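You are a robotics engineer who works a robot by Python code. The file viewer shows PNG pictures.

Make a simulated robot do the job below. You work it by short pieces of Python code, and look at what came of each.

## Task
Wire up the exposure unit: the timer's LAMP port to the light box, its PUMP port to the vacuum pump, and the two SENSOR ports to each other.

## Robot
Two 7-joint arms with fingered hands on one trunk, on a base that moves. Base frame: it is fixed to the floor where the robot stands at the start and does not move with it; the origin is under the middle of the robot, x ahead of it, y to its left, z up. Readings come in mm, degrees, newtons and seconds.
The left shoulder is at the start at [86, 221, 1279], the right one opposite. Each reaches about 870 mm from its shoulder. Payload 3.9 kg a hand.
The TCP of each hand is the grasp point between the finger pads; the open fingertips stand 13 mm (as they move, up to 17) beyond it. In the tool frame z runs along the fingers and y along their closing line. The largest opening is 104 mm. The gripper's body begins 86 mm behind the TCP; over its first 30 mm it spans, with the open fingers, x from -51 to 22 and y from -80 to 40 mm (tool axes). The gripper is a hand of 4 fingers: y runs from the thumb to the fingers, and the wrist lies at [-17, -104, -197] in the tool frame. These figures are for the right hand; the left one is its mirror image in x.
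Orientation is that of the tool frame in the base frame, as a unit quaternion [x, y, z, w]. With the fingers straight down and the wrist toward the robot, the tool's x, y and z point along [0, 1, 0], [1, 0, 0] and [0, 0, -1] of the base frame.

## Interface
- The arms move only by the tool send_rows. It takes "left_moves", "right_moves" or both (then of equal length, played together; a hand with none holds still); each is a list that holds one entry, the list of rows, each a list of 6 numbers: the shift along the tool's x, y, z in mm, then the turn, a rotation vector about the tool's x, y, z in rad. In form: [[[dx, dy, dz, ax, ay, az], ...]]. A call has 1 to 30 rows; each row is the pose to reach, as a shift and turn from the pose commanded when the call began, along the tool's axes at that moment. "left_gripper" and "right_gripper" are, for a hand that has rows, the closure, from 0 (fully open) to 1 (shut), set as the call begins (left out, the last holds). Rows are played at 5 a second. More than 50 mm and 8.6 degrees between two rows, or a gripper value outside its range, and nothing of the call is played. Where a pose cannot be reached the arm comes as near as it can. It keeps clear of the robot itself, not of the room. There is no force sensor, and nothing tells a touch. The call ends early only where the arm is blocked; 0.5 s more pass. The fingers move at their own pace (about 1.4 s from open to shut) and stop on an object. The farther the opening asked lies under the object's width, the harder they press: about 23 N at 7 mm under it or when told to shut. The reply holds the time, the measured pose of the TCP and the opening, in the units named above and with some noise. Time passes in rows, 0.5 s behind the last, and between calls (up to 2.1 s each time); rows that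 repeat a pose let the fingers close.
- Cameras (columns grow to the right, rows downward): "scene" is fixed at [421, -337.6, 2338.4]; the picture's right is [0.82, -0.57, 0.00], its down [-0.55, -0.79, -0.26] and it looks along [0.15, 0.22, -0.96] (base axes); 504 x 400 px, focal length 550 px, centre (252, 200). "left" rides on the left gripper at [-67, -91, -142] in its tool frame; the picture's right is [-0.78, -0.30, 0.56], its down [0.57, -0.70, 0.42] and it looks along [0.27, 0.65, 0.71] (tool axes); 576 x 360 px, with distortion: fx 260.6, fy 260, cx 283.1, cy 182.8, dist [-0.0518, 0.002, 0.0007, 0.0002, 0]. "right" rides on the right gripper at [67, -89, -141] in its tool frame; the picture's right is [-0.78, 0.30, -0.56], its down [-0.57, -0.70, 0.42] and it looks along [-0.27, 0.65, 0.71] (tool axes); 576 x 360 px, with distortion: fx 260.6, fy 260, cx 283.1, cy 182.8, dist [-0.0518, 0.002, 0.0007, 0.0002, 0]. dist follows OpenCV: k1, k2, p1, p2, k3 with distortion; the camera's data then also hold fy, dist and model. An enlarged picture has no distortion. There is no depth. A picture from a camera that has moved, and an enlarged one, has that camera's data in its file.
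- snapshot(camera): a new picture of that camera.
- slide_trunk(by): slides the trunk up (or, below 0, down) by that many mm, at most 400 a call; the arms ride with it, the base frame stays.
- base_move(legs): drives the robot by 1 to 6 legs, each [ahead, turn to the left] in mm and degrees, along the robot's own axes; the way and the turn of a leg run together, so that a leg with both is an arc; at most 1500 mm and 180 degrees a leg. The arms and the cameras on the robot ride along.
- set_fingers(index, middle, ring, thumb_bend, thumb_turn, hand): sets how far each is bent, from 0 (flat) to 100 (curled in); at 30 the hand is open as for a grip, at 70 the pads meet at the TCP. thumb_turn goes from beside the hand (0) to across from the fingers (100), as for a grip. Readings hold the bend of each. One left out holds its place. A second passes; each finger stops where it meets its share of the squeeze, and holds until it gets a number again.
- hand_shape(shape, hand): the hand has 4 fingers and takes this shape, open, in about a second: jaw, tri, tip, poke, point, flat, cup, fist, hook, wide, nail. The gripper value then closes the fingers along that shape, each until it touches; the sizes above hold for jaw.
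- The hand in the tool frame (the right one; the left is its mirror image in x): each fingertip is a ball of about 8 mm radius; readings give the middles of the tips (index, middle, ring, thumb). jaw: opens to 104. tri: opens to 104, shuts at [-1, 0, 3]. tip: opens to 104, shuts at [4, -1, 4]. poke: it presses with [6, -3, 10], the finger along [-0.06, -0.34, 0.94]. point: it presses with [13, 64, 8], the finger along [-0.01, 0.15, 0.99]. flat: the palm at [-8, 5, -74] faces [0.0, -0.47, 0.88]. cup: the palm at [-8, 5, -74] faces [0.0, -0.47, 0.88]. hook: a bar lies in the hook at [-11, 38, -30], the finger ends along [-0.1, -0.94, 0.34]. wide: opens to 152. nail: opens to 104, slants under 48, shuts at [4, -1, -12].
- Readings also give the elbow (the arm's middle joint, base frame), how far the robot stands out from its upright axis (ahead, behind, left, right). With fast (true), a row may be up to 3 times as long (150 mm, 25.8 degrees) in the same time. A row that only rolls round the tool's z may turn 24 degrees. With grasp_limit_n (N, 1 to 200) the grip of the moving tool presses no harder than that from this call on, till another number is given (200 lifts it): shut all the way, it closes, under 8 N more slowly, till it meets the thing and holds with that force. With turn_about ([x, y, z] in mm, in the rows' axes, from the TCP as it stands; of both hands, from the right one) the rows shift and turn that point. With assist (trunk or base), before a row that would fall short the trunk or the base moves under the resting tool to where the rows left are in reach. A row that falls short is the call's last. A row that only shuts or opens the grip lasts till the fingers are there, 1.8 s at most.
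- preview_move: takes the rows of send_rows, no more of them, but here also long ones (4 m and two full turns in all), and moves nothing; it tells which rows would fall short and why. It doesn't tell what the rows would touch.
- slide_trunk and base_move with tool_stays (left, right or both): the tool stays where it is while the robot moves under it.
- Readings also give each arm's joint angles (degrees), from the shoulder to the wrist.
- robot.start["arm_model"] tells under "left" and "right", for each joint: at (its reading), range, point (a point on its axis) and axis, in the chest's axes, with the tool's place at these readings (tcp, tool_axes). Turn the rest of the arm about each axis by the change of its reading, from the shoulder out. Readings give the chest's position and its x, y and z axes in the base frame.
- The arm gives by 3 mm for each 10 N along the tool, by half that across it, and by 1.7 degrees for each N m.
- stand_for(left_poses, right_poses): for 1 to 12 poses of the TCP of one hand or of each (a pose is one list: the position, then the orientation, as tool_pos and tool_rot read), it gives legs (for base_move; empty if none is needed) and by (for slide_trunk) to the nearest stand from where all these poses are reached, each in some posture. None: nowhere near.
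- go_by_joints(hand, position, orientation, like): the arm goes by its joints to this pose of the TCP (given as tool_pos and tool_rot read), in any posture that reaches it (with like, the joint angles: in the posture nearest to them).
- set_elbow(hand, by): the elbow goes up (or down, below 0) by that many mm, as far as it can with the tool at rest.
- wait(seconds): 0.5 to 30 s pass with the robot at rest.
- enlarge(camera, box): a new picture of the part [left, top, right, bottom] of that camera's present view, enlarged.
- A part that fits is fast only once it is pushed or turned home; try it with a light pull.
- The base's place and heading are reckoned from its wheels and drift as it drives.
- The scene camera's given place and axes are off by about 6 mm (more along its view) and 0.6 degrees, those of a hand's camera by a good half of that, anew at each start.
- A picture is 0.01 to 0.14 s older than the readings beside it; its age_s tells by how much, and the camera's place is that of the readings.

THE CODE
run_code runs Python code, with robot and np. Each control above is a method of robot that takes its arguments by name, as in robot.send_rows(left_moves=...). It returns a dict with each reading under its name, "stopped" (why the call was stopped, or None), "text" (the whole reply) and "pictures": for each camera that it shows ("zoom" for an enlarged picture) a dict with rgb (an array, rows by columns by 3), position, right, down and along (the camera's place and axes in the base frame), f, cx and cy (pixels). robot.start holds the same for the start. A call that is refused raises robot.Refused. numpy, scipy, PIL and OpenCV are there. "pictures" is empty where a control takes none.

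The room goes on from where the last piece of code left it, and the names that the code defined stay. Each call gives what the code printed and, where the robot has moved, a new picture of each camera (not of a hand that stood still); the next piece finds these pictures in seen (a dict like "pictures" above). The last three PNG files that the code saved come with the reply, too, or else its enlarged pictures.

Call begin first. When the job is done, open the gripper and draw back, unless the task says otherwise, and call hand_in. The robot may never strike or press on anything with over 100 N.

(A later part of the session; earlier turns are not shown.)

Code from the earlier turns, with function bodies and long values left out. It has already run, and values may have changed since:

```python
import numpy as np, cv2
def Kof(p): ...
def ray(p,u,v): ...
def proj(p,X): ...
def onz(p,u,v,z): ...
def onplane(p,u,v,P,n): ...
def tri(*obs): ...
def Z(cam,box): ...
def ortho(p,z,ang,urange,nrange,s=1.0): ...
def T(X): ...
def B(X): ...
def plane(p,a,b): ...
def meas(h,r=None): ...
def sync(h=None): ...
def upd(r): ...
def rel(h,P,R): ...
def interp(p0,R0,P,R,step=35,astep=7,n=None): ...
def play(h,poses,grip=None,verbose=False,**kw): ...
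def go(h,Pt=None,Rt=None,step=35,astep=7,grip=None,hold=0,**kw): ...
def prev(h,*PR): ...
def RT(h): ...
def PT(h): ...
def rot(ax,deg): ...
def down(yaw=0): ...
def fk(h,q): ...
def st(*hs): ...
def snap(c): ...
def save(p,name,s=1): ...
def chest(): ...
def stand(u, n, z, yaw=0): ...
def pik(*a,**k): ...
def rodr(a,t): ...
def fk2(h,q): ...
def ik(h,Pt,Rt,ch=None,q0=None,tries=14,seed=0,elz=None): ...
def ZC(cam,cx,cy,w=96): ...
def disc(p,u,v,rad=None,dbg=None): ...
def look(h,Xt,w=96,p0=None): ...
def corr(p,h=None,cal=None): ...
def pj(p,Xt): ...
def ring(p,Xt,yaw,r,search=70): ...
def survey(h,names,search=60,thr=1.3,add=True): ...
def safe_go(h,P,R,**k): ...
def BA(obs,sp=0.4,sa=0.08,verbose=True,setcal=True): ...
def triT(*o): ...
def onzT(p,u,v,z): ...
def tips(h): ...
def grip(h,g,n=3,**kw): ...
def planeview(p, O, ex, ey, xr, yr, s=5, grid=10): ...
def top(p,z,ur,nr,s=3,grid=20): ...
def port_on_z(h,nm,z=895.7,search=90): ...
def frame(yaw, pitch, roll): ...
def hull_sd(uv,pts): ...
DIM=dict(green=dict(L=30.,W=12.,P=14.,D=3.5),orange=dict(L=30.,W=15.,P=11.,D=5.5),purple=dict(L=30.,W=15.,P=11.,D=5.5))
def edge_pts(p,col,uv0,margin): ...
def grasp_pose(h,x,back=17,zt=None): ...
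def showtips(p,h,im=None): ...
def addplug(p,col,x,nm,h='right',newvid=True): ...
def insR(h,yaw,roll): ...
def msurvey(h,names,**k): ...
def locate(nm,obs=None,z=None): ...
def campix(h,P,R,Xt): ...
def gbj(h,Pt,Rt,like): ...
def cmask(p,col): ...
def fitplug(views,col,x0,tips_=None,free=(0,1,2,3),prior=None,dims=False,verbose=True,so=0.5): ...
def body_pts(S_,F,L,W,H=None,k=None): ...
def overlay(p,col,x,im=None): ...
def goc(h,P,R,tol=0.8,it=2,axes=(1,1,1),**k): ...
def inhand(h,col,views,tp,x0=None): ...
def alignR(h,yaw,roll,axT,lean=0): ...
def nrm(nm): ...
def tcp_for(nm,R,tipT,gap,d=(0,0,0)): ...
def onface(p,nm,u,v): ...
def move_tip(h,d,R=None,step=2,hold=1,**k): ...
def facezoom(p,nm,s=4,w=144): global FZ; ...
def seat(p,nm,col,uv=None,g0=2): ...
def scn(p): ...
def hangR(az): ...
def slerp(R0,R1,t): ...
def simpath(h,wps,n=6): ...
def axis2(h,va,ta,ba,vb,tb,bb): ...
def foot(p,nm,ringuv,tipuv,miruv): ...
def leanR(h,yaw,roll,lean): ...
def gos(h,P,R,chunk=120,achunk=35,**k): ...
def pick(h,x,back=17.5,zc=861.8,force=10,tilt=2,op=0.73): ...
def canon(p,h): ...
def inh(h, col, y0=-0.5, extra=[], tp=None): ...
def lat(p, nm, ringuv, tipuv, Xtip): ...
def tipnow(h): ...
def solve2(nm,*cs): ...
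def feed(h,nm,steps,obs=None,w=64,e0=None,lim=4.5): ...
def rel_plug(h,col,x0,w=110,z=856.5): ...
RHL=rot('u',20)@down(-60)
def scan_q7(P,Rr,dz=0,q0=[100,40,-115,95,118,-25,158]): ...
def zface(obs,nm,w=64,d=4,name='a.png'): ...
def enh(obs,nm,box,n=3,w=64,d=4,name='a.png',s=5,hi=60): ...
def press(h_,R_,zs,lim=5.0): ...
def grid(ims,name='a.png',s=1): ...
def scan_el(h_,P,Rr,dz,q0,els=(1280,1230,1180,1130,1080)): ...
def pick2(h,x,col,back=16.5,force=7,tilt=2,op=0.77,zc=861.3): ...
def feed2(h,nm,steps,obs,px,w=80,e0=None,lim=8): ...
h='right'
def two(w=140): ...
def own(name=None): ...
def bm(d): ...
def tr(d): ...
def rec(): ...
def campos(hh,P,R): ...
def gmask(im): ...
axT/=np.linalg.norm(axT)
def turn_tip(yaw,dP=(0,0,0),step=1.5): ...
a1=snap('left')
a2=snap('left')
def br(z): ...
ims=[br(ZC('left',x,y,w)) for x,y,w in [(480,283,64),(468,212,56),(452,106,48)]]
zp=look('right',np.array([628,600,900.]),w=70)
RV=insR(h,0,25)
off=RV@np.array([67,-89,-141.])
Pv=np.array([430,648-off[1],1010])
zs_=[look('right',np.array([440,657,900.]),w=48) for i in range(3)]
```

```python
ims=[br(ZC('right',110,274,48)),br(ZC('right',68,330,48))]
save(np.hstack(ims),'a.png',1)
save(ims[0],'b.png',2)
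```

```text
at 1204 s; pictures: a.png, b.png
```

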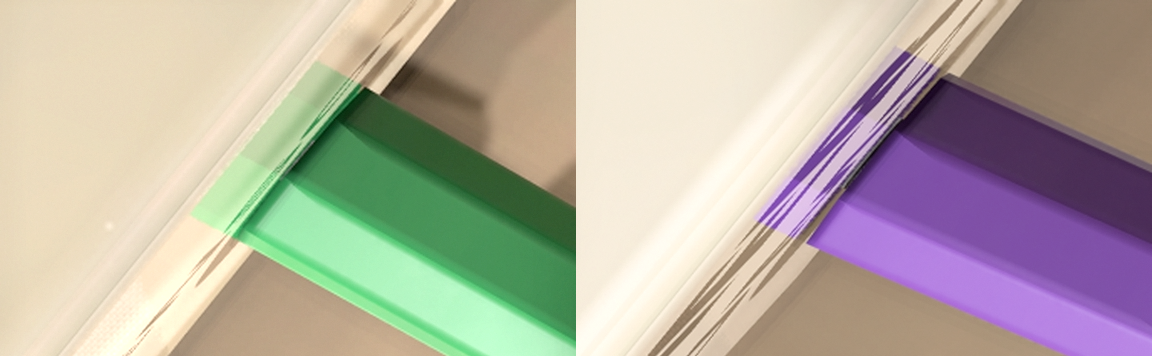

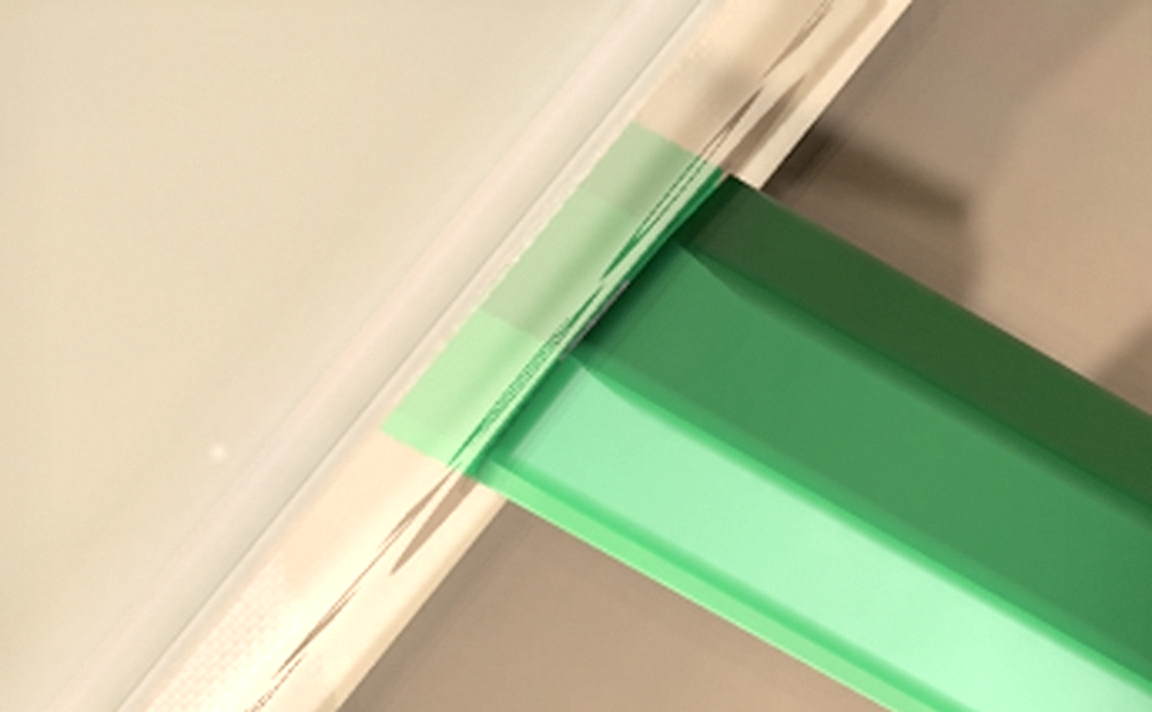

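```python
RV2=insR(h,0,35)
gos(h,[430,600,1075],RV2,step=20)
bm(-85)
zp=look('right',np.array([627,603,900.]),w=48); print(T(corr(zp)['position']))
bm(-130); bm(-112)
z1=look('right',np.array([473.5,341,900.]),w=48); z2=look('right',np.array([549.3,342,900.]),w=48); print(T(corr(z1)['position']))
save(np.vstack([np.hstack([br(zp),br(z1)]),np.hstack([br(z2),br(z2)*0])]),'a.png'); st()
```

```text
right tcp [ 430.1  597.6 1075.1] err [ 0.1 -2.4  0.1] aerr 0.2 w 25.0 elbow [ 719.   351.5 1232.5] wrist [ 456.3  581.8 1295.8] q [60.6, 54.2, -50.4, 109.1, 80.6, -102.6, 153.6]
chest [ 325.2   34.  1277.7] t 1205.6
dt 1.6 chest [ 328.5  -50.8 1277.3] fwd [-0.0233, 0.9997, -0.0013]
[ 435.2  581.4 1249.6]
dt 1.9 chest [ 332.3 -183.3 1277.9] fwd [-0.0259, 0.9997, -0.0011]
dt 1.6 chest [ 334.3 -300.8 1277.7] fwd [-0.0244, 0.9997, 0.0027]
[ 441.4  333.6 1252.4]
left tcp [ 155.7  341.7 1063.4] err [-2.1 -4.3  1.2] aerr 0.2 w 29.5 elbow [-100.1  -22.8 1243. ] wrist [  63.4  286.4 1260.8] q [57.8, 61.6, -51.6, 96.9, 86.7, -57.7, -8.8]
right tcp [ 438.2  265.6 1076.3] err [ 0.1 -2.4  0.1] aerr 0.2 w 25.0 elbow [ 726.4   23.9 1235.3] wrist [ 463.5  246.8 1297.6] q [60.6, 54.2, -50.4, 109.2, 80.5, -102.7, 153.6]
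chest [ 334.3 -300.8 1277.7] t 1210.7
at 1211 s; pictures: scene, right, left, a.png
```

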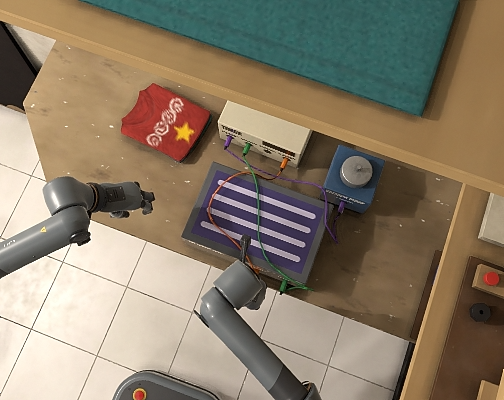

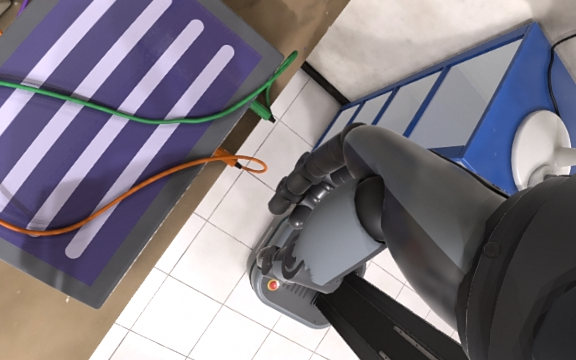

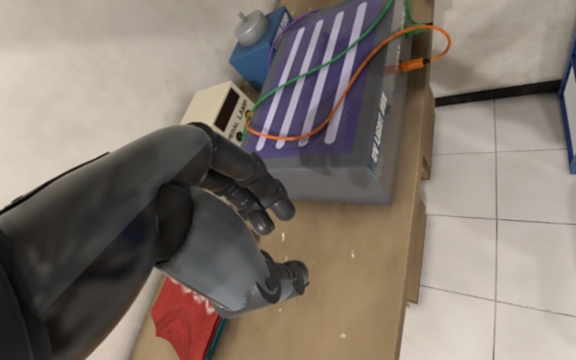

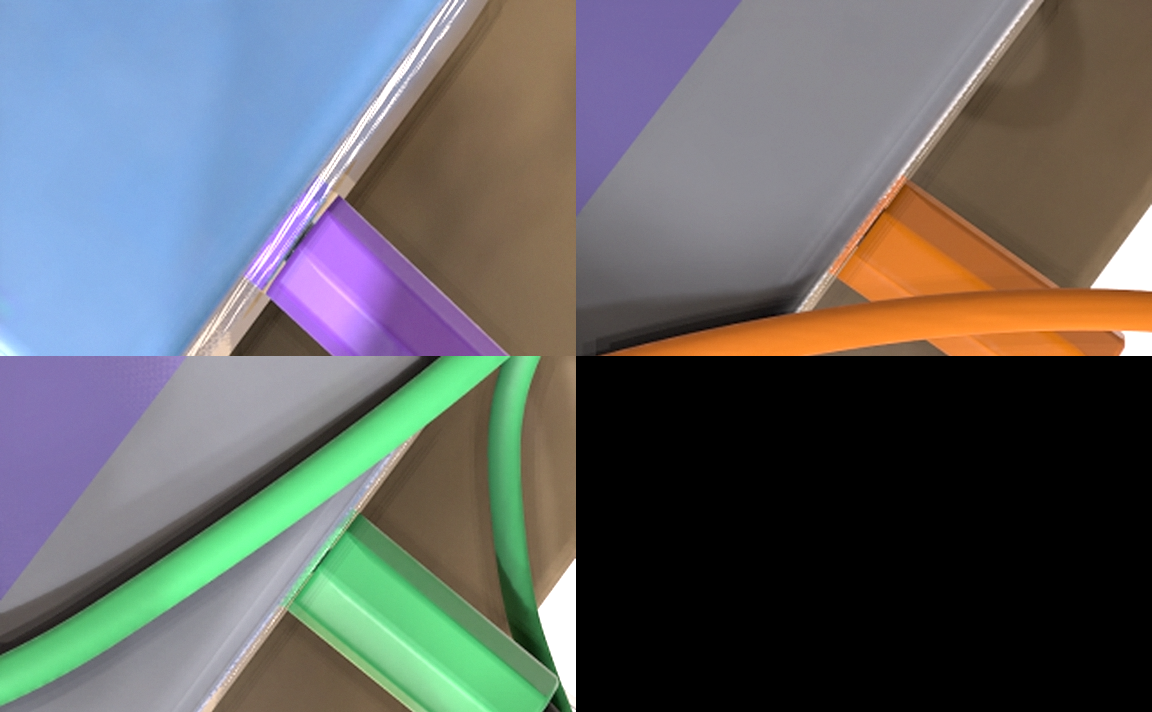

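```python
im=br(zp)[170:320,230:380]; im=cv2.resize(im,None,fx=6,fy=6,interpolation=cv2.INTER_CUBIC); save(im,'a.png')
pc=corr(zp); X=np.array([627,603,900.])
for v in ([1,0,0],[0,1,0],[0,0,1]): print(v,(proj(pc,B(X+np.array(v)))-proj(pc,B(X))).round(2).tolist())
print(onzT(zp,300,245,900.3), DIM['purple'])
```

```text
[1, 0, 0] [4.76, -6.25]
[0, 1, 0] [-6.53, -6.0]
[0, 0, 1] [2.21, -3.81]
[622.2 597.  900.3] {'L': 30.1, 'W': 13.7, 'P': 9.2, 'D': 5.5, 'H': 11.0, 'k': 0.45}
at 1211 s; pictures: a.png
```

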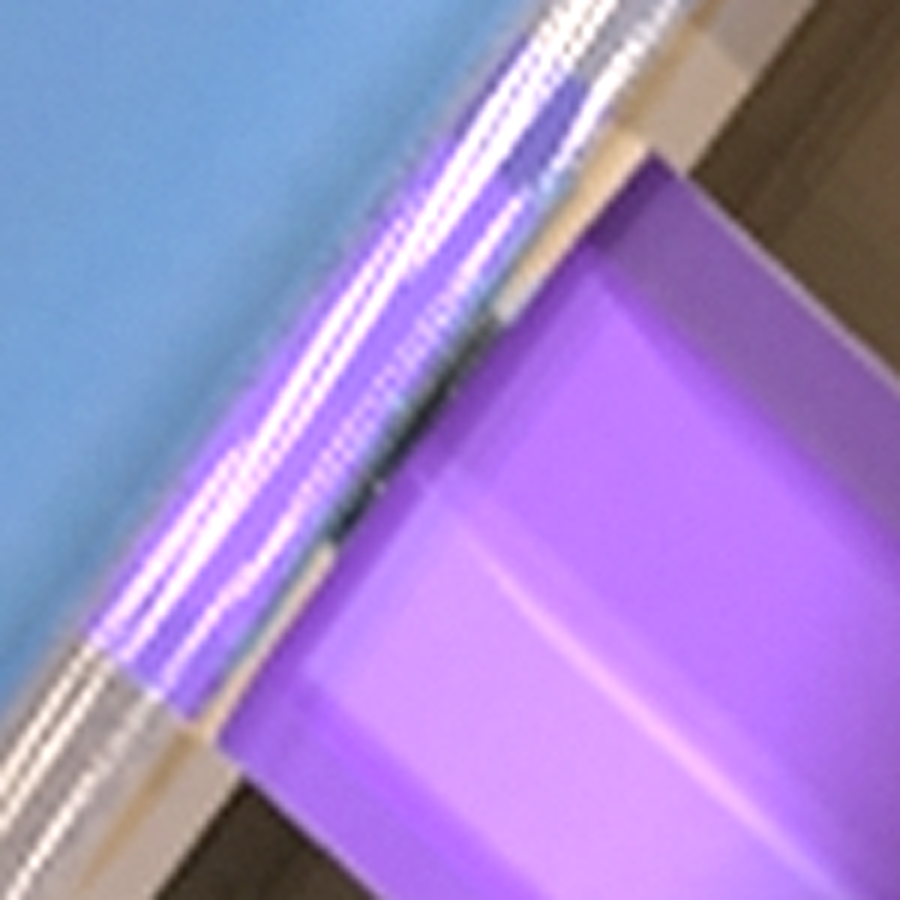

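```python
bm(-110)
grip('left',0.0,6,grasp_limit_n=200); grip('right',0.0,6)
upd(robot.wait(seconds=3)); st()
ps=snap('scene'); s0=robot.start['pictures']['scene']
A=cv2.resize(s0['rgb'][60:310,100:470],None,fx=3,fy=3,interpolation=cv2.INTER_CUBIC); Bm=cv2.resize(ps['rgb'][60:310,100:470],None,fx=3,fy=3,interpolation=cv2.INTER_CUBIC)
save(np.vstack([A,Bm]),'a.png')
save(ZC('scene',285,205,230),'b.png',2)
```

```text
dt 1.6 chest [ 336.2 -413.2 1277.9] fwd [-0.0251, 0.9996, 0.0026]
left tcp [ 156.8  230.3 1062.4] err [-1.4 -2.   1. ] aerr 0.5 w 96.0 elbow [ -98.4 -136.4 1243.1] wrist [  66.   175.6 1258.2] q [57.8, 61.7, -51.6, 97.1, 86.6, -57.8, -8.6]
right tcp [ 439.   153.9 1075.4] err [ 0.7  0.2 -1.3] aerr 0.1 w 102.8 elbow [ 728.2  -90.9 1230.1] wrist [ 466.3  136.7 1295.3] q [60.6, 54.3, -50.3, 109.3, 80.7, -102.7, 153.6]
chest [ 337.1 -410.8 1276.3] t 1225.6
at 1227 s; pictures: scene, right, left, a.png, b.png
```

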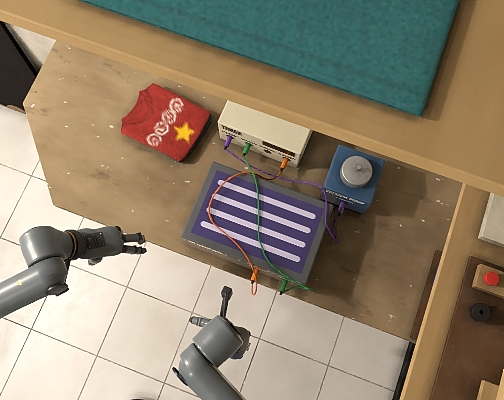

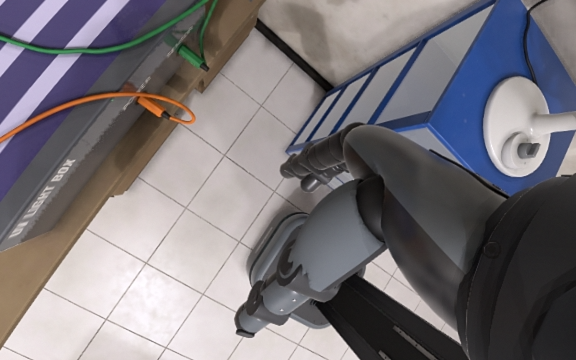

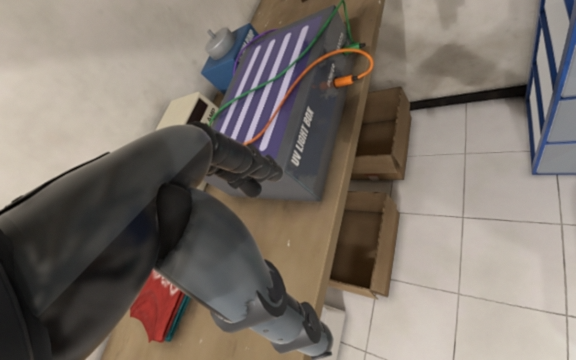

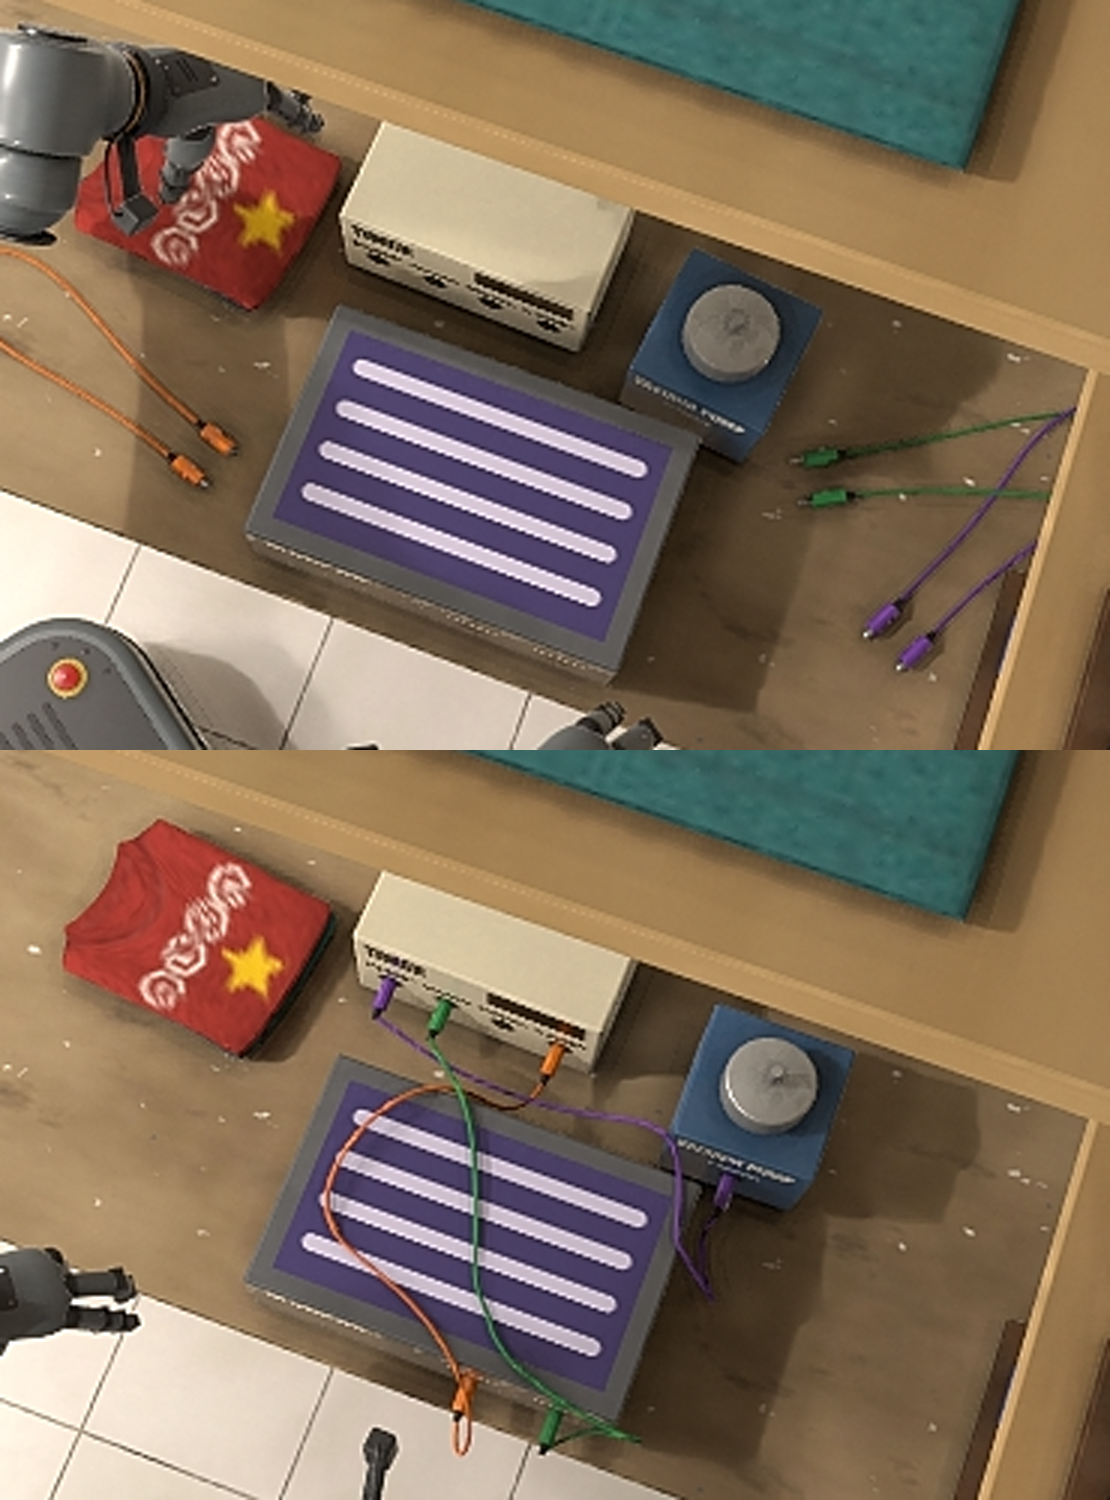

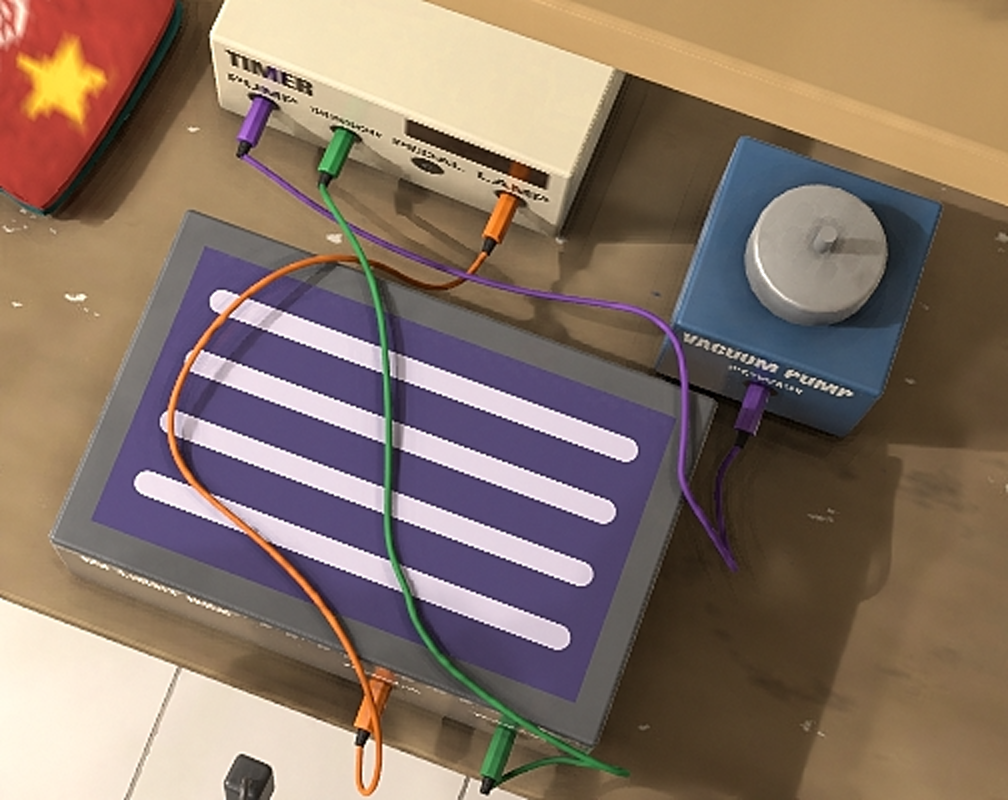

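```python
def px(x,y): return (100+(x+0.5)/3-0.5,60+(y+0.5)/3-0.5)
def cmpo(nm,a,b,z):
    A_=np.array([onzT(ps,*px(*p),z) for p in a]); B_=np.array([onzT(ps,*px(p[0],p[1]-750),z) for p in b])
    d=(B_-A_).mean(0); va=A_[1]-A_[0]; vb=B_[1]-B_[0]
    print(nm,'shift',d[:2].round(1),'%.0f mm'%np.linalg.norm(d),'turn %.1f'%(np.degrees(np.arctan2(vb[1],vb[0])-np.arctan2(va[1],va[0]))))
cmpo('timer',[(341,211),(596,298)],[(354,933),(607,1020)],973.5)
cmpo('pump',[(695,250),(823,307),(758,417),(630,365)],[(716,1006),(855,1052),(807,1172),(675,1127)],955)
cmpo('box',[(338,306),(698,438),(617,657),(247,530)],[(339,1055),(699,1187),(618,1406),(248,1280)],963)
cmpo('shirt',[(175,247),(263,222)],[(162,992),(253,967)],885)
ov=((s0['rgb'].astype(float)+ps['rgb'])/2).astype(np.uint8); save(ov,'a.png',2)
```

```text
timer shift [ 0.6 28.5] 29 mm turn -0.2
pump shift [31.6  7.5] 32 mm turn 6.1
box shift [0.6 0.9] 1 mm turn -0.0
shirt shift [-12.1   0.8] 12 mm turn -0.5
at 1227 s; pictures: a.png
```

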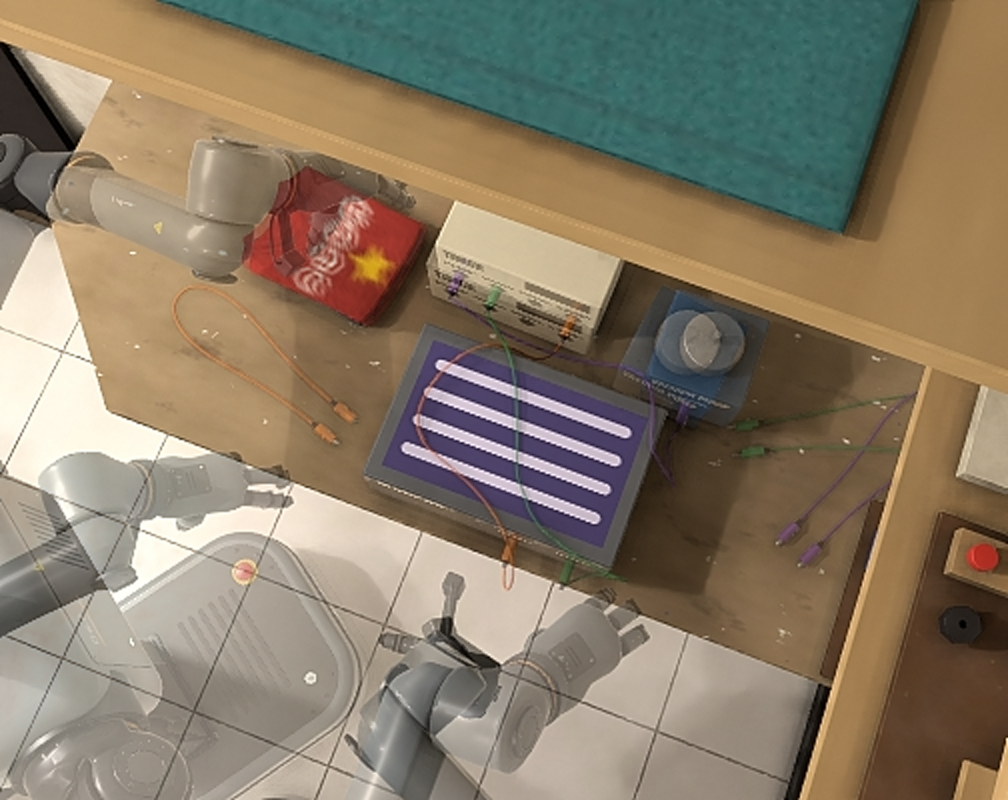

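Request:
hand_in()

```text
Handed in.
```

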